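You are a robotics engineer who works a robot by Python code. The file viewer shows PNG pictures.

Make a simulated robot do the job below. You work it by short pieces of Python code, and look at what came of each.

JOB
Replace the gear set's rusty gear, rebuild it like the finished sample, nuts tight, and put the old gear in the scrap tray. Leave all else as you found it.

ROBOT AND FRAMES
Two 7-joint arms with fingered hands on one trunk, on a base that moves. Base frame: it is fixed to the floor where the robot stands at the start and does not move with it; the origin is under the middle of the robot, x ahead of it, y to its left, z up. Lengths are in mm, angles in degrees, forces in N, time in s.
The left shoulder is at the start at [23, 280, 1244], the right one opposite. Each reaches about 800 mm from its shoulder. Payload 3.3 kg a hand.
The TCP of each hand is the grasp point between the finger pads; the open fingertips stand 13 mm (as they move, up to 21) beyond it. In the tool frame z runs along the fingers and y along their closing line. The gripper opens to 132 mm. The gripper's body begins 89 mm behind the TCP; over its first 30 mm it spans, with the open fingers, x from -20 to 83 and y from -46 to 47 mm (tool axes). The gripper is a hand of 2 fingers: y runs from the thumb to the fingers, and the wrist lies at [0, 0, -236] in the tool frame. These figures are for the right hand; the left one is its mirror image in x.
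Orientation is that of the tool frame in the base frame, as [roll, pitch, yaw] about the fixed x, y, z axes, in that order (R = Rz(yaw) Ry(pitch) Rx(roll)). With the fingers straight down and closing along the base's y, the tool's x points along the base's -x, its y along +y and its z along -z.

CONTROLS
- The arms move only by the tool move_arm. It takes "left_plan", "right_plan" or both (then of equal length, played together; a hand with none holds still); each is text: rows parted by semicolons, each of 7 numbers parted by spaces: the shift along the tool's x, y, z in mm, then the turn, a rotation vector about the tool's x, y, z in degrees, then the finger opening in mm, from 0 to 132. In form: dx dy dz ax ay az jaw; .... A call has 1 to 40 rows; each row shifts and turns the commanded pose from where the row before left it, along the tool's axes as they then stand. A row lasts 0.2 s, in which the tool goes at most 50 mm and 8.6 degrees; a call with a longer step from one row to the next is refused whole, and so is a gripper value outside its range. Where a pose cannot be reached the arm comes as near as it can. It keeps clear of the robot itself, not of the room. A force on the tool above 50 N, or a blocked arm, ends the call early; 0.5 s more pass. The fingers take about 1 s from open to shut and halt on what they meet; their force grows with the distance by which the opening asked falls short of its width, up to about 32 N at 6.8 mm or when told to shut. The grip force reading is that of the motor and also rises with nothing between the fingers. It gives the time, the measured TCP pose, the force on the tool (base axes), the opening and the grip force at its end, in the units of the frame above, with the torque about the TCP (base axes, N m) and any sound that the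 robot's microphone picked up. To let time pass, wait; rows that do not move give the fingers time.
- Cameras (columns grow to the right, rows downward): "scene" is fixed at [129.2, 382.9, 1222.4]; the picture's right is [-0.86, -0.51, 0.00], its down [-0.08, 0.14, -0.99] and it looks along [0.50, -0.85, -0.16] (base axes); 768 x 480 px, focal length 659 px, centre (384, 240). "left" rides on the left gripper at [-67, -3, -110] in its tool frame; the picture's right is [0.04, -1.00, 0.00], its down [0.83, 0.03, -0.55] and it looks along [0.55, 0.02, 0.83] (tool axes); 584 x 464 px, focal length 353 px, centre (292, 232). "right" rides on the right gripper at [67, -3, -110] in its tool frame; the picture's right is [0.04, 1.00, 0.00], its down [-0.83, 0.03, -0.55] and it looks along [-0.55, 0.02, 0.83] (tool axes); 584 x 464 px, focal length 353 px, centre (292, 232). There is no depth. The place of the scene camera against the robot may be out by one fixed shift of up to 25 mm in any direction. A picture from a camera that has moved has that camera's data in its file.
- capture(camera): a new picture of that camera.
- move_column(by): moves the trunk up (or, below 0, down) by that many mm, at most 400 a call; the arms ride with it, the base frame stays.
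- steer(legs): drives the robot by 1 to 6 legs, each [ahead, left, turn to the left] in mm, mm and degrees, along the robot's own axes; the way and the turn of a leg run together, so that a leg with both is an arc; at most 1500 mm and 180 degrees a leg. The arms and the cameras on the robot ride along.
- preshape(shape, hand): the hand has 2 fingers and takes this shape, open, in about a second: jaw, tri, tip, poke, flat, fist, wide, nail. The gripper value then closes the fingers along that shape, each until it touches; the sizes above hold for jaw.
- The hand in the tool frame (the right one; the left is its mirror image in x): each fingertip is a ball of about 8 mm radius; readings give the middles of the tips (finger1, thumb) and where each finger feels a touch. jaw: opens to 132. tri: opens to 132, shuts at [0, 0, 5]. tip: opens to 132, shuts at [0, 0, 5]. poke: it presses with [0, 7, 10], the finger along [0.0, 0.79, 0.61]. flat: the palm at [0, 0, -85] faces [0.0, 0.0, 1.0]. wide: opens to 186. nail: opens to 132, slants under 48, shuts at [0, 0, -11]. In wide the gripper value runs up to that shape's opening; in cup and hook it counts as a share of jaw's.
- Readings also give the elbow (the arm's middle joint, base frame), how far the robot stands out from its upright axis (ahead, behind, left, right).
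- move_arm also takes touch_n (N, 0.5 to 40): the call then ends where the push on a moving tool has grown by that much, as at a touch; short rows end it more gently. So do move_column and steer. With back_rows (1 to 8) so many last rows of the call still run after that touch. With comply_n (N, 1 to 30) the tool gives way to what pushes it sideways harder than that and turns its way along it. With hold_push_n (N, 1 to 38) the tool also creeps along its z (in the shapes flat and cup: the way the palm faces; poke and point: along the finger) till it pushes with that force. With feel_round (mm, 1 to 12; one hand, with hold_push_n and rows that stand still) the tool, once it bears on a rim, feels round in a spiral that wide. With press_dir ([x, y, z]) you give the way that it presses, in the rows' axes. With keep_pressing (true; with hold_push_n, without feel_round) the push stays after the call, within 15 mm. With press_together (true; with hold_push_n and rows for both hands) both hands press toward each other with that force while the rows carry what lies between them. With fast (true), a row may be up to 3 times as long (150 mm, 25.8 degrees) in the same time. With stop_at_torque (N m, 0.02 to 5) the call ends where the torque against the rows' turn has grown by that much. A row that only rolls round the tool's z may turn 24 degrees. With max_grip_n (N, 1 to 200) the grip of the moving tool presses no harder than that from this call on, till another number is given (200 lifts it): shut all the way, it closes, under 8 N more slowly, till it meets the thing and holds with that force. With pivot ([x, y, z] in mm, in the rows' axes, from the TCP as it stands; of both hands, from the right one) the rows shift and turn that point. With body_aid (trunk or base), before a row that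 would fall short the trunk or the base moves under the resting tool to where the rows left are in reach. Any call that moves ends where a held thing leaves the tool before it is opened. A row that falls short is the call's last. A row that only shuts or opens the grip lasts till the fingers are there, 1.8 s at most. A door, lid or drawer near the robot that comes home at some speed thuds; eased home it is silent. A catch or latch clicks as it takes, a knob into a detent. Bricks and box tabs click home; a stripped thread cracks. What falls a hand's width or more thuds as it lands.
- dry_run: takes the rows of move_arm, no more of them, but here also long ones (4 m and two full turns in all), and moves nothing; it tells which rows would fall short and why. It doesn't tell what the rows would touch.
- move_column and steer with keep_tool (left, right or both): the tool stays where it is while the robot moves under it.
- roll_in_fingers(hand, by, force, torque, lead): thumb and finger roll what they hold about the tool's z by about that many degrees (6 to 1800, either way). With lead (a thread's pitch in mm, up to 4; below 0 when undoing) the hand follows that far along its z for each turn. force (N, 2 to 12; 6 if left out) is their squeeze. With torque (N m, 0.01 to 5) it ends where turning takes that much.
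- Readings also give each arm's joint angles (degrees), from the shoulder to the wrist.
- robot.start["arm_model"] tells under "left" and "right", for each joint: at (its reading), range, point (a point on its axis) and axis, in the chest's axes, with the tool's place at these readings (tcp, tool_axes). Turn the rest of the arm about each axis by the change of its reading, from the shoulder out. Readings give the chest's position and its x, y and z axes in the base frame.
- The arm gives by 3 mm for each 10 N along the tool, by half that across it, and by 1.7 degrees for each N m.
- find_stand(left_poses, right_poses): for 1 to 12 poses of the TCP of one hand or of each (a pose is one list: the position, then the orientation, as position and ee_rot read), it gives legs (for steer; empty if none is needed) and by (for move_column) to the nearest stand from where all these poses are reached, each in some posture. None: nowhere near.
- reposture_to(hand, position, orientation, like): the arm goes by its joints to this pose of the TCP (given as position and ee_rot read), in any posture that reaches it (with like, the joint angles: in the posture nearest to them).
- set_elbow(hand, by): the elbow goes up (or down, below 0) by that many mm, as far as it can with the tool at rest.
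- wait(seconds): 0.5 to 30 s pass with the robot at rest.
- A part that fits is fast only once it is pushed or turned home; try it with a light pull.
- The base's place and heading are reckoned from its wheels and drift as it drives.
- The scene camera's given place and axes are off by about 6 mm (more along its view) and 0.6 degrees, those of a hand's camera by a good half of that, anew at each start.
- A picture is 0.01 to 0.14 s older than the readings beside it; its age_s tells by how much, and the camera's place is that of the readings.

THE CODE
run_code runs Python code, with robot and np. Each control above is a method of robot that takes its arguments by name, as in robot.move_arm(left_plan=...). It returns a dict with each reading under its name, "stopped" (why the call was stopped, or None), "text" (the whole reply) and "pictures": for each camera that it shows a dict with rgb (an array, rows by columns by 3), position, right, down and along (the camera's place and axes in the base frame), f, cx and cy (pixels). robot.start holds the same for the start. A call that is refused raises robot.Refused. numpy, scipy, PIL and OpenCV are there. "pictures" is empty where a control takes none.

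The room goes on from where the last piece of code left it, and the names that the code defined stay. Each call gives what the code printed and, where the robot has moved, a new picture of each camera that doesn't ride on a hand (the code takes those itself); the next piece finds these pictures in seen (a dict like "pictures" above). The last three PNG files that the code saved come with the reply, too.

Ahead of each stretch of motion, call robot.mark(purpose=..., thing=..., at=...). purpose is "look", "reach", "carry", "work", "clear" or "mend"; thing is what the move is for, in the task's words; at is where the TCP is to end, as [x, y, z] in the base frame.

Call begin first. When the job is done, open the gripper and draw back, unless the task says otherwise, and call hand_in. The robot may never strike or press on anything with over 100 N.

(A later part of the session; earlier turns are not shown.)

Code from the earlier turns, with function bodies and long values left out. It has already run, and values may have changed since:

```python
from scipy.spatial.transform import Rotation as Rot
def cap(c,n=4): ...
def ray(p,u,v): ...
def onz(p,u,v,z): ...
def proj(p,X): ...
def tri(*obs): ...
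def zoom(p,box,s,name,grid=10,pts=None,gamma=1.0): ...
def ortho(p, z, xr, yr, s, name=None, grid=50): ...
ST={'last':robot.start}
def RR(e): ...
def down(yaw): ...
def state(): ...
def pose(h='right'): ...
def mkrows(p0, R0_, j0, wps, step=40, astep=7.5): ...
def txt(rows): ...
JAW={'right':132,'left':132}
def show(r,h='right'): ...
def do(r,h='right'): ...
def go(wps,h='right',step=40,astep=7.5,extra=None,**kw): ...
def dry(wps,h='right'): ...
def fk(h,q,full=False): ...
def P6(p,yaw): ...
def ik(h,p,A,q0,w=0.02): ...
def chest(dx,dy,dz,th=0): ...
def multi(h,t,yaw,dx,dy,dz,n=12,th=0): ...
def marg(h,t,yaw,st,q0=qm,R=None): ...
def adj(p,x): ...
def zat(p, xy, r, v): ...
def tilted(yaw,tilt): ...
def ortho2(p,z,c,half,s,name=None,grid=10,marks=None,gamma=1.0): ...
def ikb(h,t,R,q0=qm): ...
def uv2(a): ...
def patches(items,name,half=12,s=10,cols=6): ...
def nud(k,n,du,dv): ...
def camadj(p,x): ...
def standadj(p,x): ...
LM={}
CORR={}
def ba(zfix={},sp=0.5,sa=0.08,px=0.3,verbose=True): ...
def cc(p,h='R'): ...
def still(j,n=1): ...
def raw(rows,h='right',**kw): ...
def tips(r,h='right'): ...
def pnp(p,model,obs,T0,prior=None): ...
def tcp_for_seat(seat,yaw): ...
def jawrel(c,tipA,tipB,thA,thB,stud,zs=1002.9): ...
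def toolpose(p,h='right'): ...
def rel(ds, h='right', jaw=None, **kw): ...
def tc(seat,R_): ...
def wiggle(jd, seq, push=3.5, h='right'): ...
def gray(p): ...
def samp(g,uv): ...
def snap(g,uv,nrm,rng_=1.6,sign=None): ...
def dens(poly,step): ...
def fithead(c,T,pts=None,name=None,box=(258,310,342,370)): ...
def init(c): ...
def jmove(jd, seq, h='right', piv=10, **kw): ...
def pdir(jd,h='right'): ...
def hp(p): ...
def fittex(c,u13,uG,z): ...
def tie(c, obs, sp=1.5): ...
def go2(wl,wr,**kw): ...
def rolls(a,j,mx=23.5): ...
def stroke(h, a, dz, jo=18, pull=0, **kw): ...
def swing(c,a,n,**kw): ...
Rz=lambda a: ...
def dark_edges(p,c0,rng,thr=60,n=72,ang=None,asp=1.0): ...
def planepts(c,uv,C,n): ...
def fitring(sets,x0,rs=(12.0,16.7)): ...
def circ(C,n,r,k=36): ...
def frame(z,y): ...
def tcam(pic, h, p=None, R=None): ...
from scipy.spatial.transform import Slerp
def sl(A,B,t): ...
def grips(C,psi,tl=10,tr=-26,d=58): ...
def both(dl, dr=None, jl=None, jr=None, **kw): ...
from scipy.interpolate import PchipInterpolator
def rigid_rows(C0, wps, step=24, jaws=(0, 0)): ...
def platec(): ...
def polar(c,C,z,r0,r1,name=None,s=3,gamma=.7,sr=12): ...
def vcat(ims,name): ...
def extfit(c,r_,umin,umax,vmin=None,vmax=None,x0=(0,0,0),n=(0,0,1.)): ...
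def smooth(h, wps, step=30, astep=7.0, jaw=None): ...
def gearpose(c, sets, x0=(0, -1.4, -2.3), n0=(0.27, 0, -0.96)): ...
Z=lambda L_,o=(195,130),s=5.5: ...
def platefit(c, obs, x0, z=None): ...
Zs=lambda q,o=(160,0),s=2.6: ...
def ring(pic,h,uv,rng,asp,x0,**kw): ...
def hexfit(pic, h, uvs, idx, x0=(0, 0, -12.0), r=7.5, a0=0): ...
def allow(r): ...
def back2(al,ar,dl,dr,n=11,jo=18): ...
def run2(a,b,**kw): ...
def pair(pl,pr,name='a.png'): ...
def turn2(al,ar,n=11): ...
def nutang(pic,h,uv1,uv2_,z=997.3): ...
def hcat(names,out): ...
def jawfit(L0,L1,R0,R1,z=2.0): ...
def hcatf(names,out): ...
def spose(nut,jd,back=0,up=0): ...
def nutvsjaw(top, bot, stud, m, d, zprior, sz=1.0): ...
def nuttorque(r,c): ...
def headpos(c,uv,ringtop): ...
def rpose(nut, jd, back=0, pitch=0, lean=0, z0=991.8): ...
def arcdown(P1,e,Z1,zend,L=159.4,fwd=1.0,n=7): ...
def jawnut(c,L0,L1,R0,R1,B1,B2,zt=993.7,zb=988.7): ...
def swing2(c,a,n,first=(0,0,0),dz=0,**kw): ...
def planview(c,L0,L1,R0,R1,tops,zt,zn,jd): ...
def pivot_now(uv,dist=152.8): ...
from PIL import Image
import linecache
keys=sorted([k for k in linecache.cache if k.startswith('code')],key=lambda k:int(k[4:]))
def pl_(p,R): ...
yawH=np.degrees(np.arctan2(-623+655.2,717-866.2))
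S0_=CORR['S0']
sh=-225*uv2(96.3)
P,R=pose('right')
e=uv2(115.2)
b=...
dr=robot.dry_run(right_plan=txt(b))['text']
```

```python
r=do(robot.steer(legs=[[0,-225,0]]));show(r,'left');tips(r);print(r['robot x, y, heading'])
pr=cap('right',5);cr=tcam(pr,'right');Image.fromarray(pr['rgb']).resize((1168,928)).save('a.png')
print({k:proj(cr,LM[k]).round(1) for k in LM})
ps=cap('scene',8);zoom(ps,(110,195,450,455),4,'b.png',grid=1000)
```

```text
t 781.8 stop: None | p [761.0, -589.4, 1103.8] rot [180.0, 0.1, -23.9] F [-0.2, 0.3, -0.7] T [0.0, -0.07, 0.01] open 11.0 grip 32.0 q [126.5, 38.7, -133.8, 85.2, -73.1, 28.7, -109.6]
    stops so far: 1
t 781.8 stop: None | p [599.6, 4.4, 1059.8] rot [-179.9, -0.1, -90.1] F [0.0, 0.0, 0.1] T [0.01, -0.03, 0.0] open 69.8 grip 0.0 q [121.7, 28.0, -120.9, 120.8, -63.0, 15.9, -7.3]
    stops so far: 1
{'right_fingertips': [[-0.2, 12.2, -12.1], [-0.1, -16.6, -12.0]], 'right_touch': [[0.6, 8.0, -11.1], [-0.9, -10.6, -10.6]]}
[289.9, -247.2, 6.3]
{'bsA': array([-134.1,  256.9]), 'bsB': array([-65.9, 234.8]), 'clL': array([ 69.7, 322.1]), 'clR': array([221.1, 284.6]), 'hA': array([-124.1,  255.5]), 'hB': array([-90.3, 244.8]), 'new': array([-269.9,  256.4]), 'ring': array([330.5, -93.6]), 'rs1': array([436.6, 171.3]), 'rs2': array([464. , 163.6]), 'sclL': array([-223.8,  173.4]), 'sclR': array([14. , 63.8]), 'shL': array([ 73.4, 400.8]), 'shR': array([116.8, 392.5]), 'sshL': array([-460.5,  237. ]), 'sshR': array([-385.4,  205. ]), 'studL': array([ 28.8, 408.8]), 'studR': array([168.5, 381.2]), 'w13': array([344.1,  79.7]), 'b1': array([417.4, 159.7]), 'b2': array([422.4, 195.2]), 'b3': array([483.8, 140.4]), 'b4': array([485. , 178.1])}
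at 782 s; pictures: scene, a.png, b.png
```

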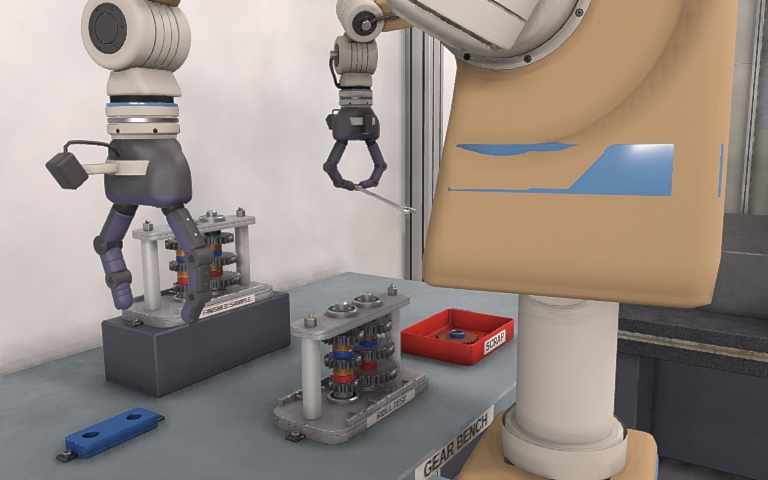

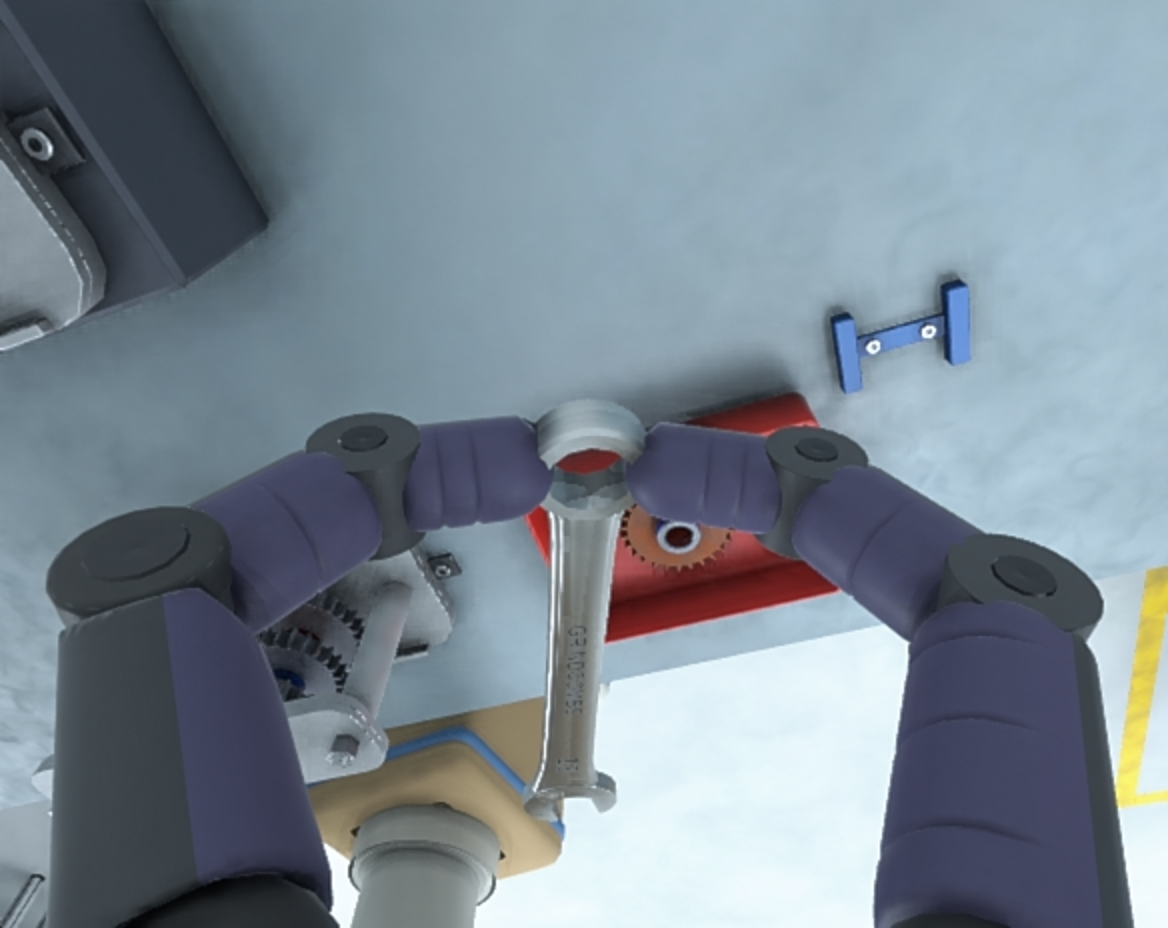

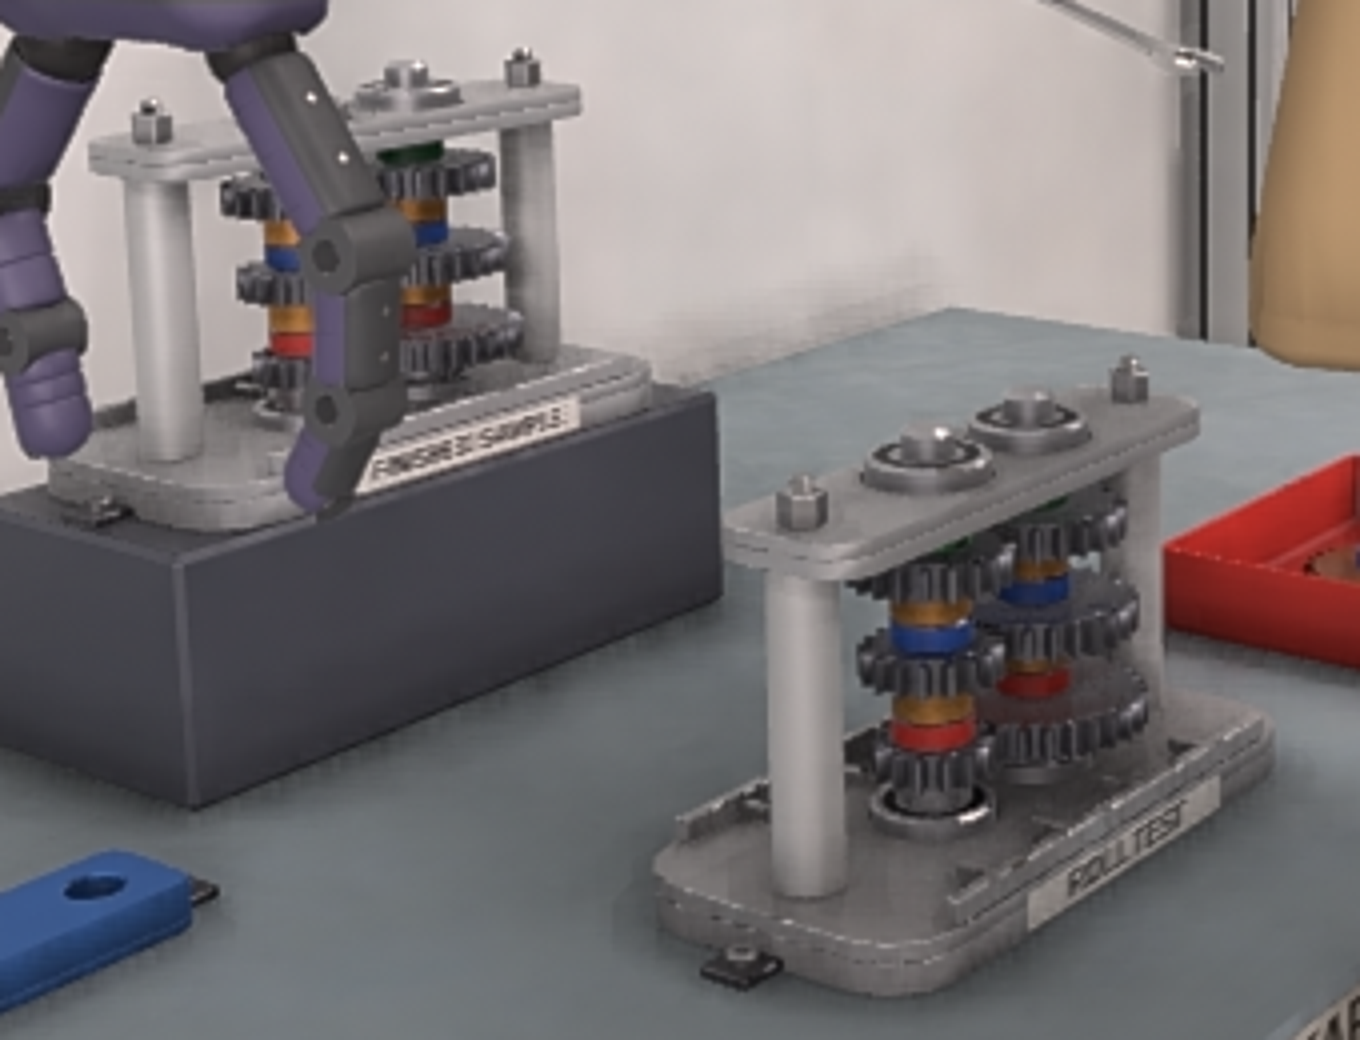

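```python
P,R=pose('right');RC=np.array([-0.5,-1.5,-11.5]);rt=P+R.apply(RC);H=headpos(cr,(286,402.5),rt)
sag=np.degrees(np.arcsin((rt-H)[2]/151.5));hd=np.degrees(np.arctan2(*(H-rt)[1::-1]));myyaw=R.as_euler('xyz',degrees=True)[2]+180
print('sag',sag,'head dir',hd,'hand',myyaw)
yw=yawH+(myyaw-hd);e=uv2(yawH);L=159.4;RH3=np.array([866.2,-655.2,866.0])
def rp(sg,lean,up=0):
    Rl=down(yw)*Rot.from_euler('y',lean,degrees=True)
    ring=RH3+e*L*(1-np.cos(np.radians(sg)))+[0,0,L*np.sin(np.radians(sg))+up]
    return ring-Rl.apply(RC),Rl
s0=sag+7
wp=[(np.array([812,-630,1030.]),down((myyaw+yw)/2+3)*Rot.from_euler('y',3,degrees=True)),rp(s0,7,28),rp(s0,7,0),rp(s0*.66,9),rp(s0*.35,10.5),rp(3.0,11)]
for w in wp: print(w[0].round(1))
b1=smooth('right',wp[:2],step=26,astep=4)
def chain(h,wps_fast,wps_slow,step,slow):
    p0,R0_=pose(h);pts=[(p0,R0_)]+wps_fast+wps_slow;P_=np.array([w[0] for w in pts]);s=np.r_[0,np.cumsum(np.linalg.norm(np.diff(P_,axis=0),axis=1))]
    f=PchipInterpolator(s,P_);S_=Slerp(s,Rot.concatenate([w[1] for w in pts]));sw=s[len(wps_fast)];t=0;ss=[];v=step*.35
    while t<s[-1]-1e-6:
        t=min(t+v,s[-1]);ss.append(t);v=min(v+step*.35,step,max(slow,slow+(sw-t)*0.3))
    rows=[];p,Rr=p0,R0_
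    for t in ss:
        q=f(t);Q=S_([t])[0];rows.append(list(Rr.inv().apply(q-p))+list(np.degrees((Rr.inv()*Q).as_rotvec()))+[JAW[h]]);p,Rr=q,Q
    return rows
b=chain('right',wp[:2],wp[2:],26,9)
dr=robot.dry_run(right_plan=txt(b))['text'];print(len(b),dr[:300]);print(rp(0,11)[0])
```

```text
sag 10.408035900156035 head dir 156.2155670280087 hand 156.10000000000002
[ 812. -630. 1030.]
[ 860.6 -655.5  930.3]
[ 860.6 -655.5  902.3]
[ 865.  -656.5  886.5]
[ 867.5 -657.   871.7]
[ 868.3 -657.2  863.1]
18 every row is in reach
right fingertips at the last pose, as now bent (base frame): [[864.0, -668.0, 876.0], [870.0, -641.0, 876.0]]
[ 868.504 -657.237  854.807]
at 782 s; pictures: scene
```

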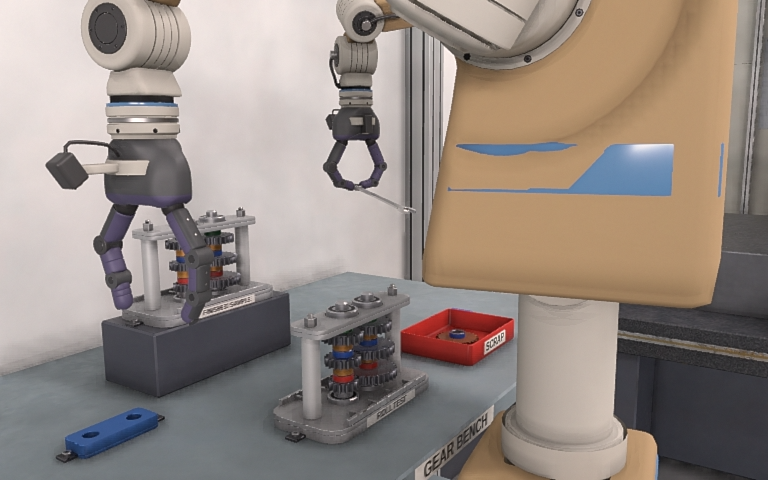

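```python
S=dict(CORR['S0'],rgb=ps['rgb']);bk=[onz(S,u_,v_,860) for u_,v_ in ((347,272),(295,289),(5,373))];print(np.round(bk))
if min(q[0] for q in bk)>985:
    robot.mark(purpose='carry',thing='spanner back to its place',at=[868.5,-657,856])
    r=raw(b,'right');tips(r)
    pr=cap('right',4);cr=tcam(pr,'right');Image.fromarray(pr['rgb']).resize((1168,928)).save('a.png')
```

```text
[[1026. -949.  860.]
 [1029. -742.  860.]
 [1080. -114.  860.]]
t 786.5 stop: None | p [868.8, -655.9, 865.4] rot [-180.0, -11.1, -12.2] F [0.2, 0.0, -1.0] T [-0.02, 0.03, 0.04] open 10.9 grip 31.6 q [78.5, 25.8, -131.9, 27.9, -43.2, 26.3, -138.5]
    right joints allow a turn about the tool's z of: [320.0, -40.0] / stops so far: 1
{'right_fingertips': [[-0.1, 10.9, -11.2], [0.1, -15.9, -13.3]], 'right_touch': [[-0.2, 8.2, -10.5], [-0.2, -11.1, -12.0]]}
at 787 s; pictures: scene, a.png
```

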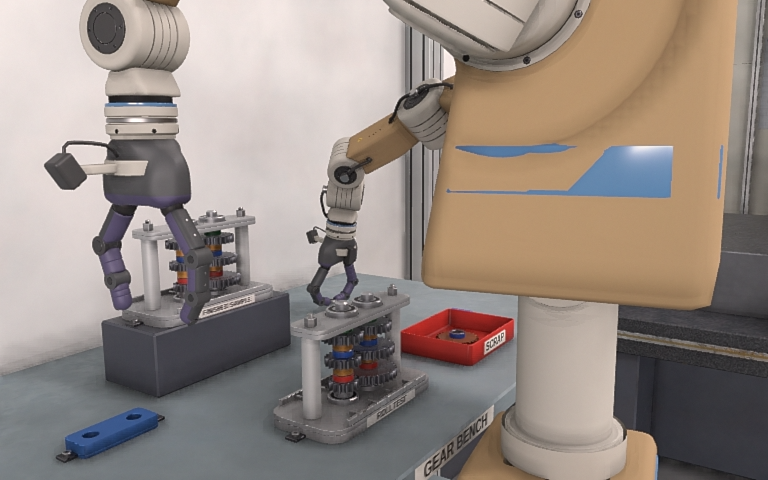

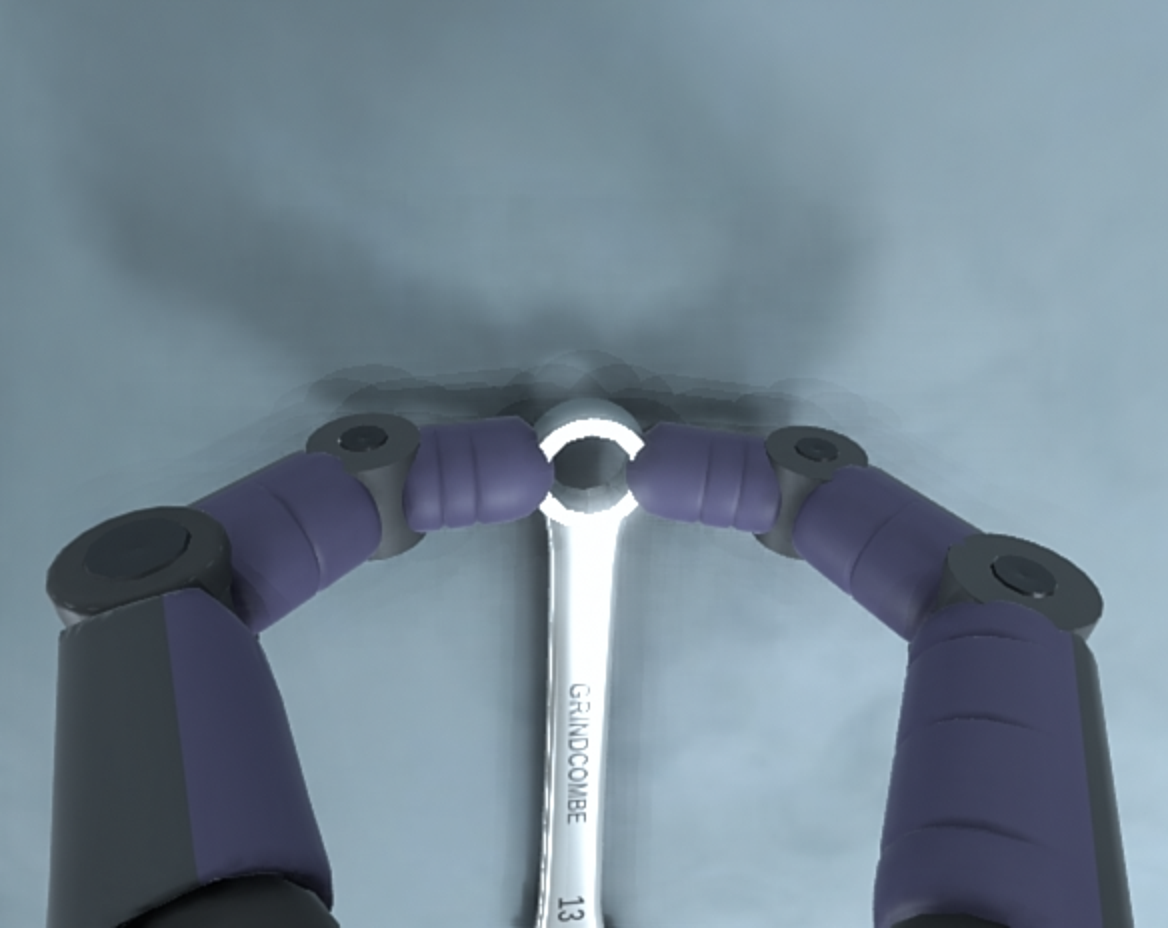

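```python
r=rel([([0,0,-7],3),([0,0,-6],5)],'right',touch_n=2.5);tips(r)
pr=cap('right',3);Image.fromarray(pr['rgb']).save('a.png')
```

```text
t 788.2 stop: stopped in row 6 (right hand): the force on the tool changed by as much as was asked; the commanded pose now lies on the row's line, as far along as the tool got | p [868.8, -657.5, 857.5] rot [-180.0, -11.1, -12.2] F [0.4, 0.6, -0.5] T [0.01, 0.06, -0.01] open 11.2 grip 32.4 q [76.8, 24.3, -133.6, 24.7, -41.5, 28.6, -137.6]
    right joints allow a turn about the tool's z of: [310.0, -40.0] / stops so far: 1 / stopped in row 6 (right hand): the force on the tool changed by as much as was asked; the commanded pose now lies on the row's line, as far along as the tool got
{'right_fingertips': [[-0.1, 10.9, -11.2], [0.0, -15.7, -12.8]], 'right_touch': [[0.2, 7.1, -9.1], [-0.3, -10.9, -11.5]]}
at 788 s; pictures: scene, a.png
```

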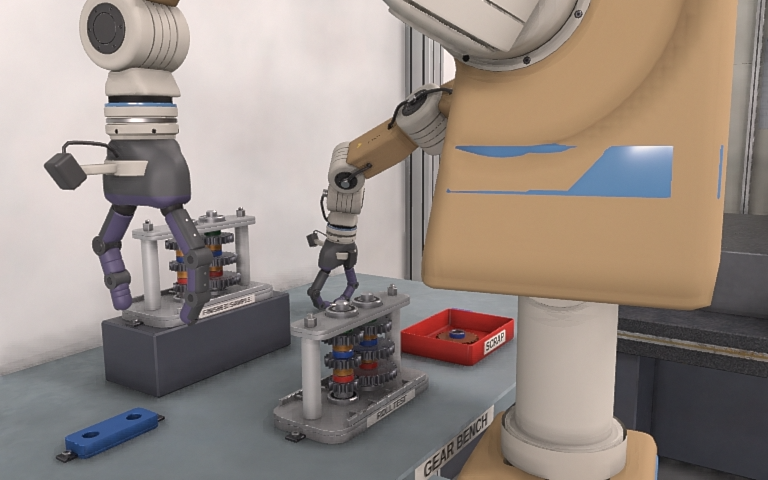

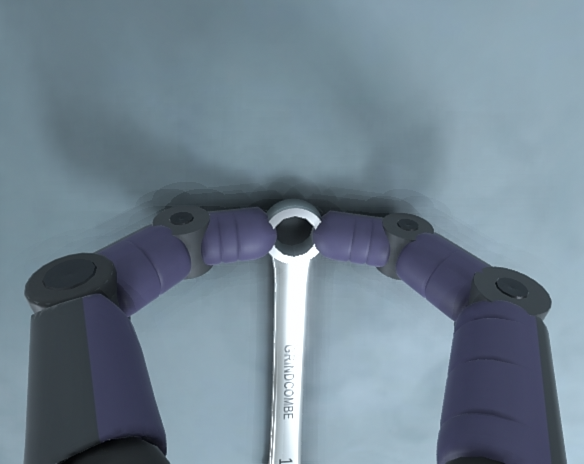

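```python
robot.mark(purpose='clear',thing='spanner',at=[790,-640,1070])
P,R=pose('right')
rows=[list(R.inv().apply([0,0,dz]))+[0,0,0,j] for dz,j in ((1.0,17),(2.0,24),(3.5,31),(6,34),(12,37))]
P1=P+[0,0,24.5]
sv_=ST['last'];tmp=dict(sv_);tmp['right_position']=list(P1);ST['last']=tmp;JAW['right']=37
b=smooth('right',[(P1+[-10,2,50],R,55),(np.array([830,-650,1005.]),down(166)*Rot.from_euler('y',5,degrees=True),85),(np.array([790,-640,1070.]),down(164),100)],step=34)
ST['last']=sv_;JAW['right']=0
dr=robot.dry_run(right_plan=txt(rows+b))['text'];print(len(rows+b),dr[:200])
if 'every row' in dr:
    r=raw(rows+b,'right');tips(r)
    pr=cap('right',6);cr=tcam(pr,'right');Image.fromarray(pr['rgb']).resize((1168,928)).save('a.png')
    print(proj(cr,[866.2,-655.2,868]),proj(cr,[717,-623,865]))
```

```text
14 every row is in reach
right fingertips at the last pose, as now bent (base frame): [[787.0, -651.0, 1081.0], [795.0, -624.0, 1082.0]]
t 792.1 stop: None | p [789.1, -639.2, 1069.7] rot [-179.9, -0.1, -15.9] F [0.3, 0.0, -0.3] T [0.02, 0.02, 0.0] open 98.0 grip 0.1 q [115.0, 40.8, -127.8, 67.5, -77.4, 24.8, -134.2]
    right joints allow a turn about the tool's z of: [310.0, -40.0] / stops so far: 1
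{'right_fingertips': [[-0.5, 57.7, 6.0], [-0.3, -57.8, 5.3]]}
[296.238 -21.133] [299.361 172.763]
at 792 s; pictures: scene, a.png
```

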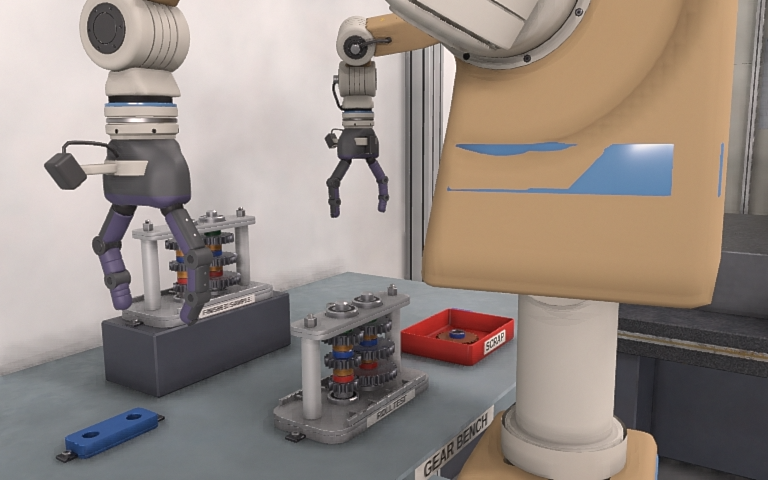

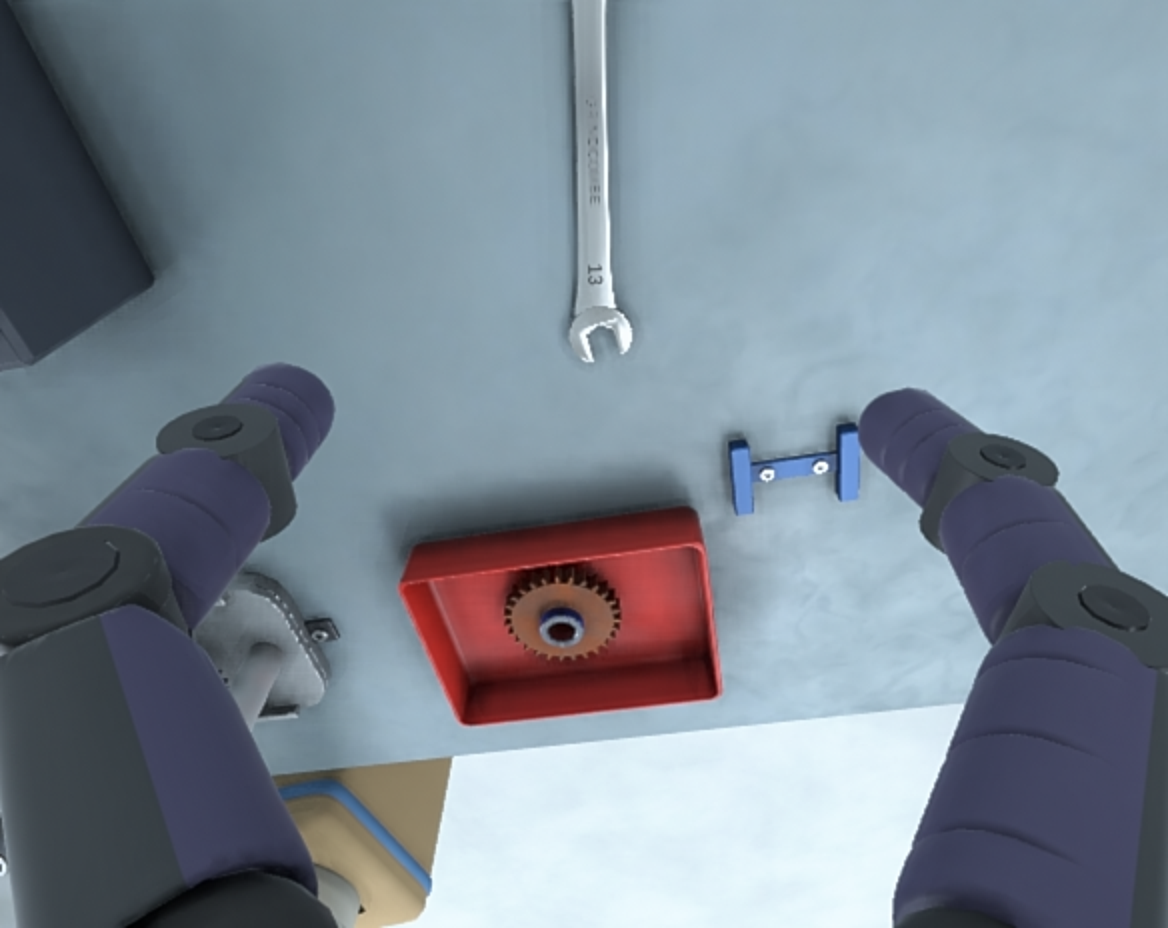

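```python
ps=cap('scene',12);st=CORR['S0']['rgb']
box=(268,275,440,450)
A=Image.fromarray(st).crop(box).resize((688,700),Image.BICUBIC);B=Image.fromarray(ps['rgb']).crop(box).resize((688,700),Image.BICUBIC)
im=Image.new('RGB',(1376,700));im.paste(A,(0,0));im.paste(B,(688,0));im.save('a.png')
d=np.abs(ps['rgb'].astype(float)-st.astype(float)).mean(2);Image.fromarray(np.clip(d*5,0,255).astype(np.uint8)).crop((0,190,540,480)).resize((1350,725)).save('b.png')
pl=cap('left',6);Image.fromarray(pl['rgb']).resize((1168,928)).save('c.png')
print('spanner seat now',onz(cr,301.5,170,865).round(1))
```

```text
spanner seat now [ 719.3 -625.7  865. ]
at 792 s; pictures: a.png, b.png, c.png
```

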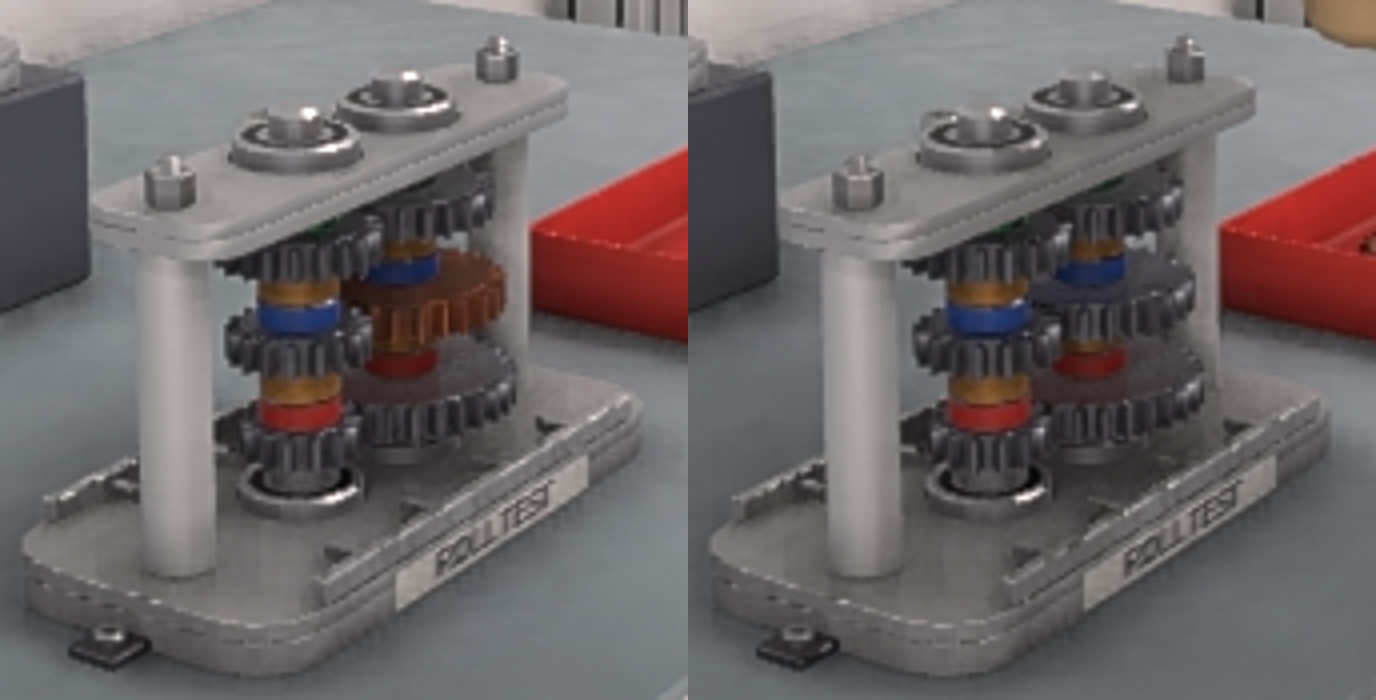

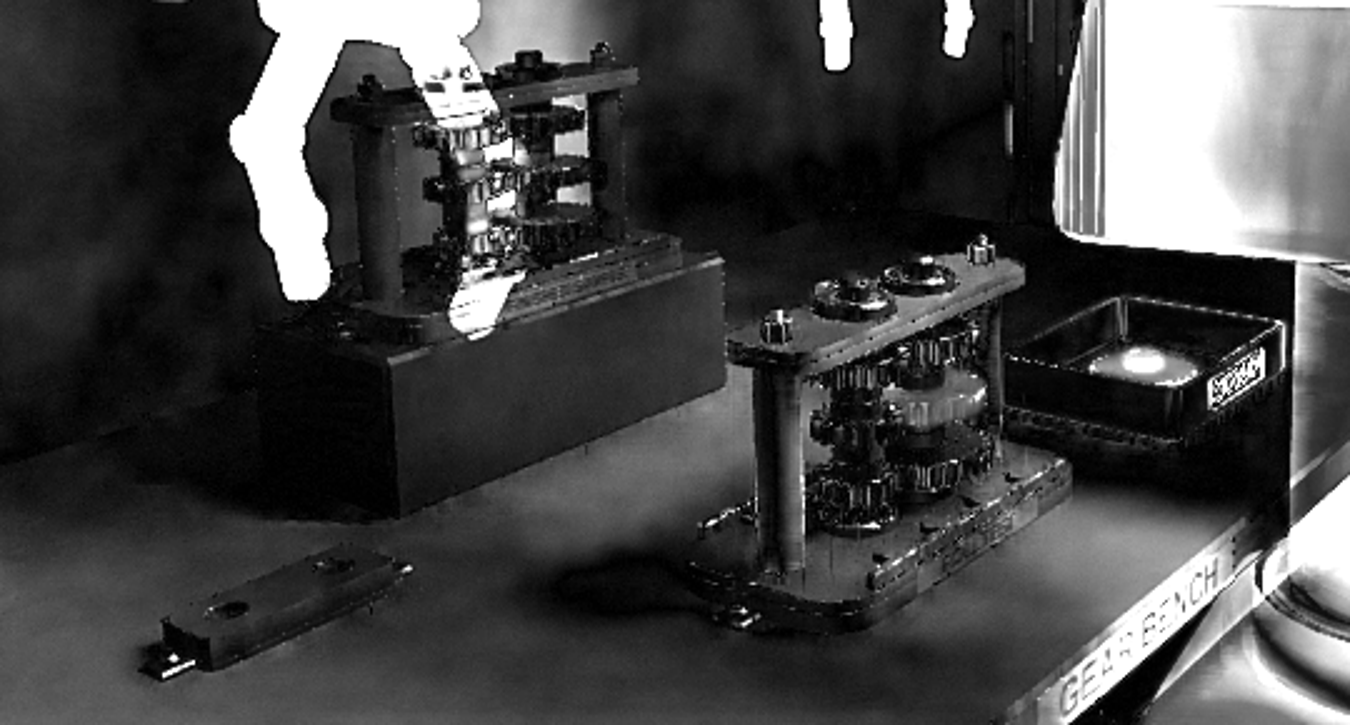

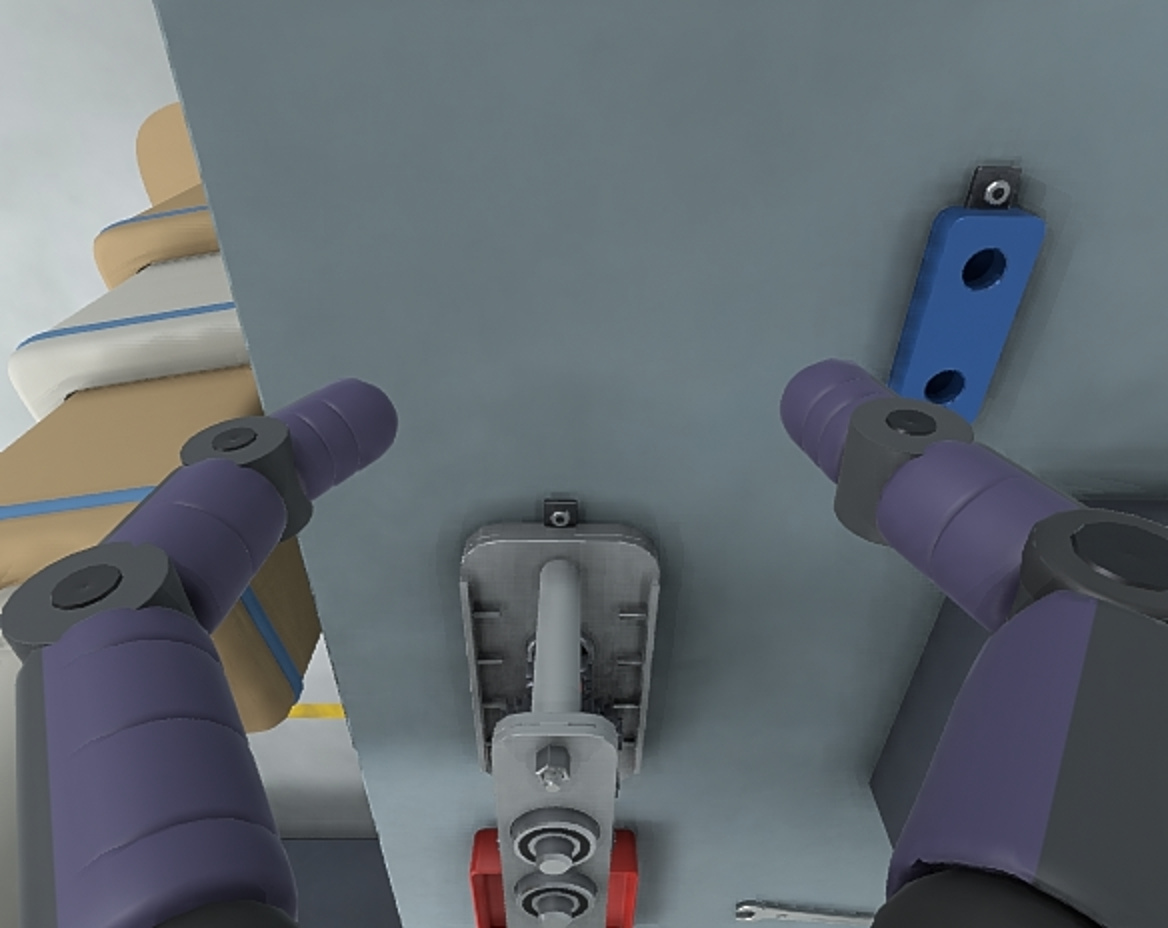

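Request:
hand_in()

```text
Handed in.
```

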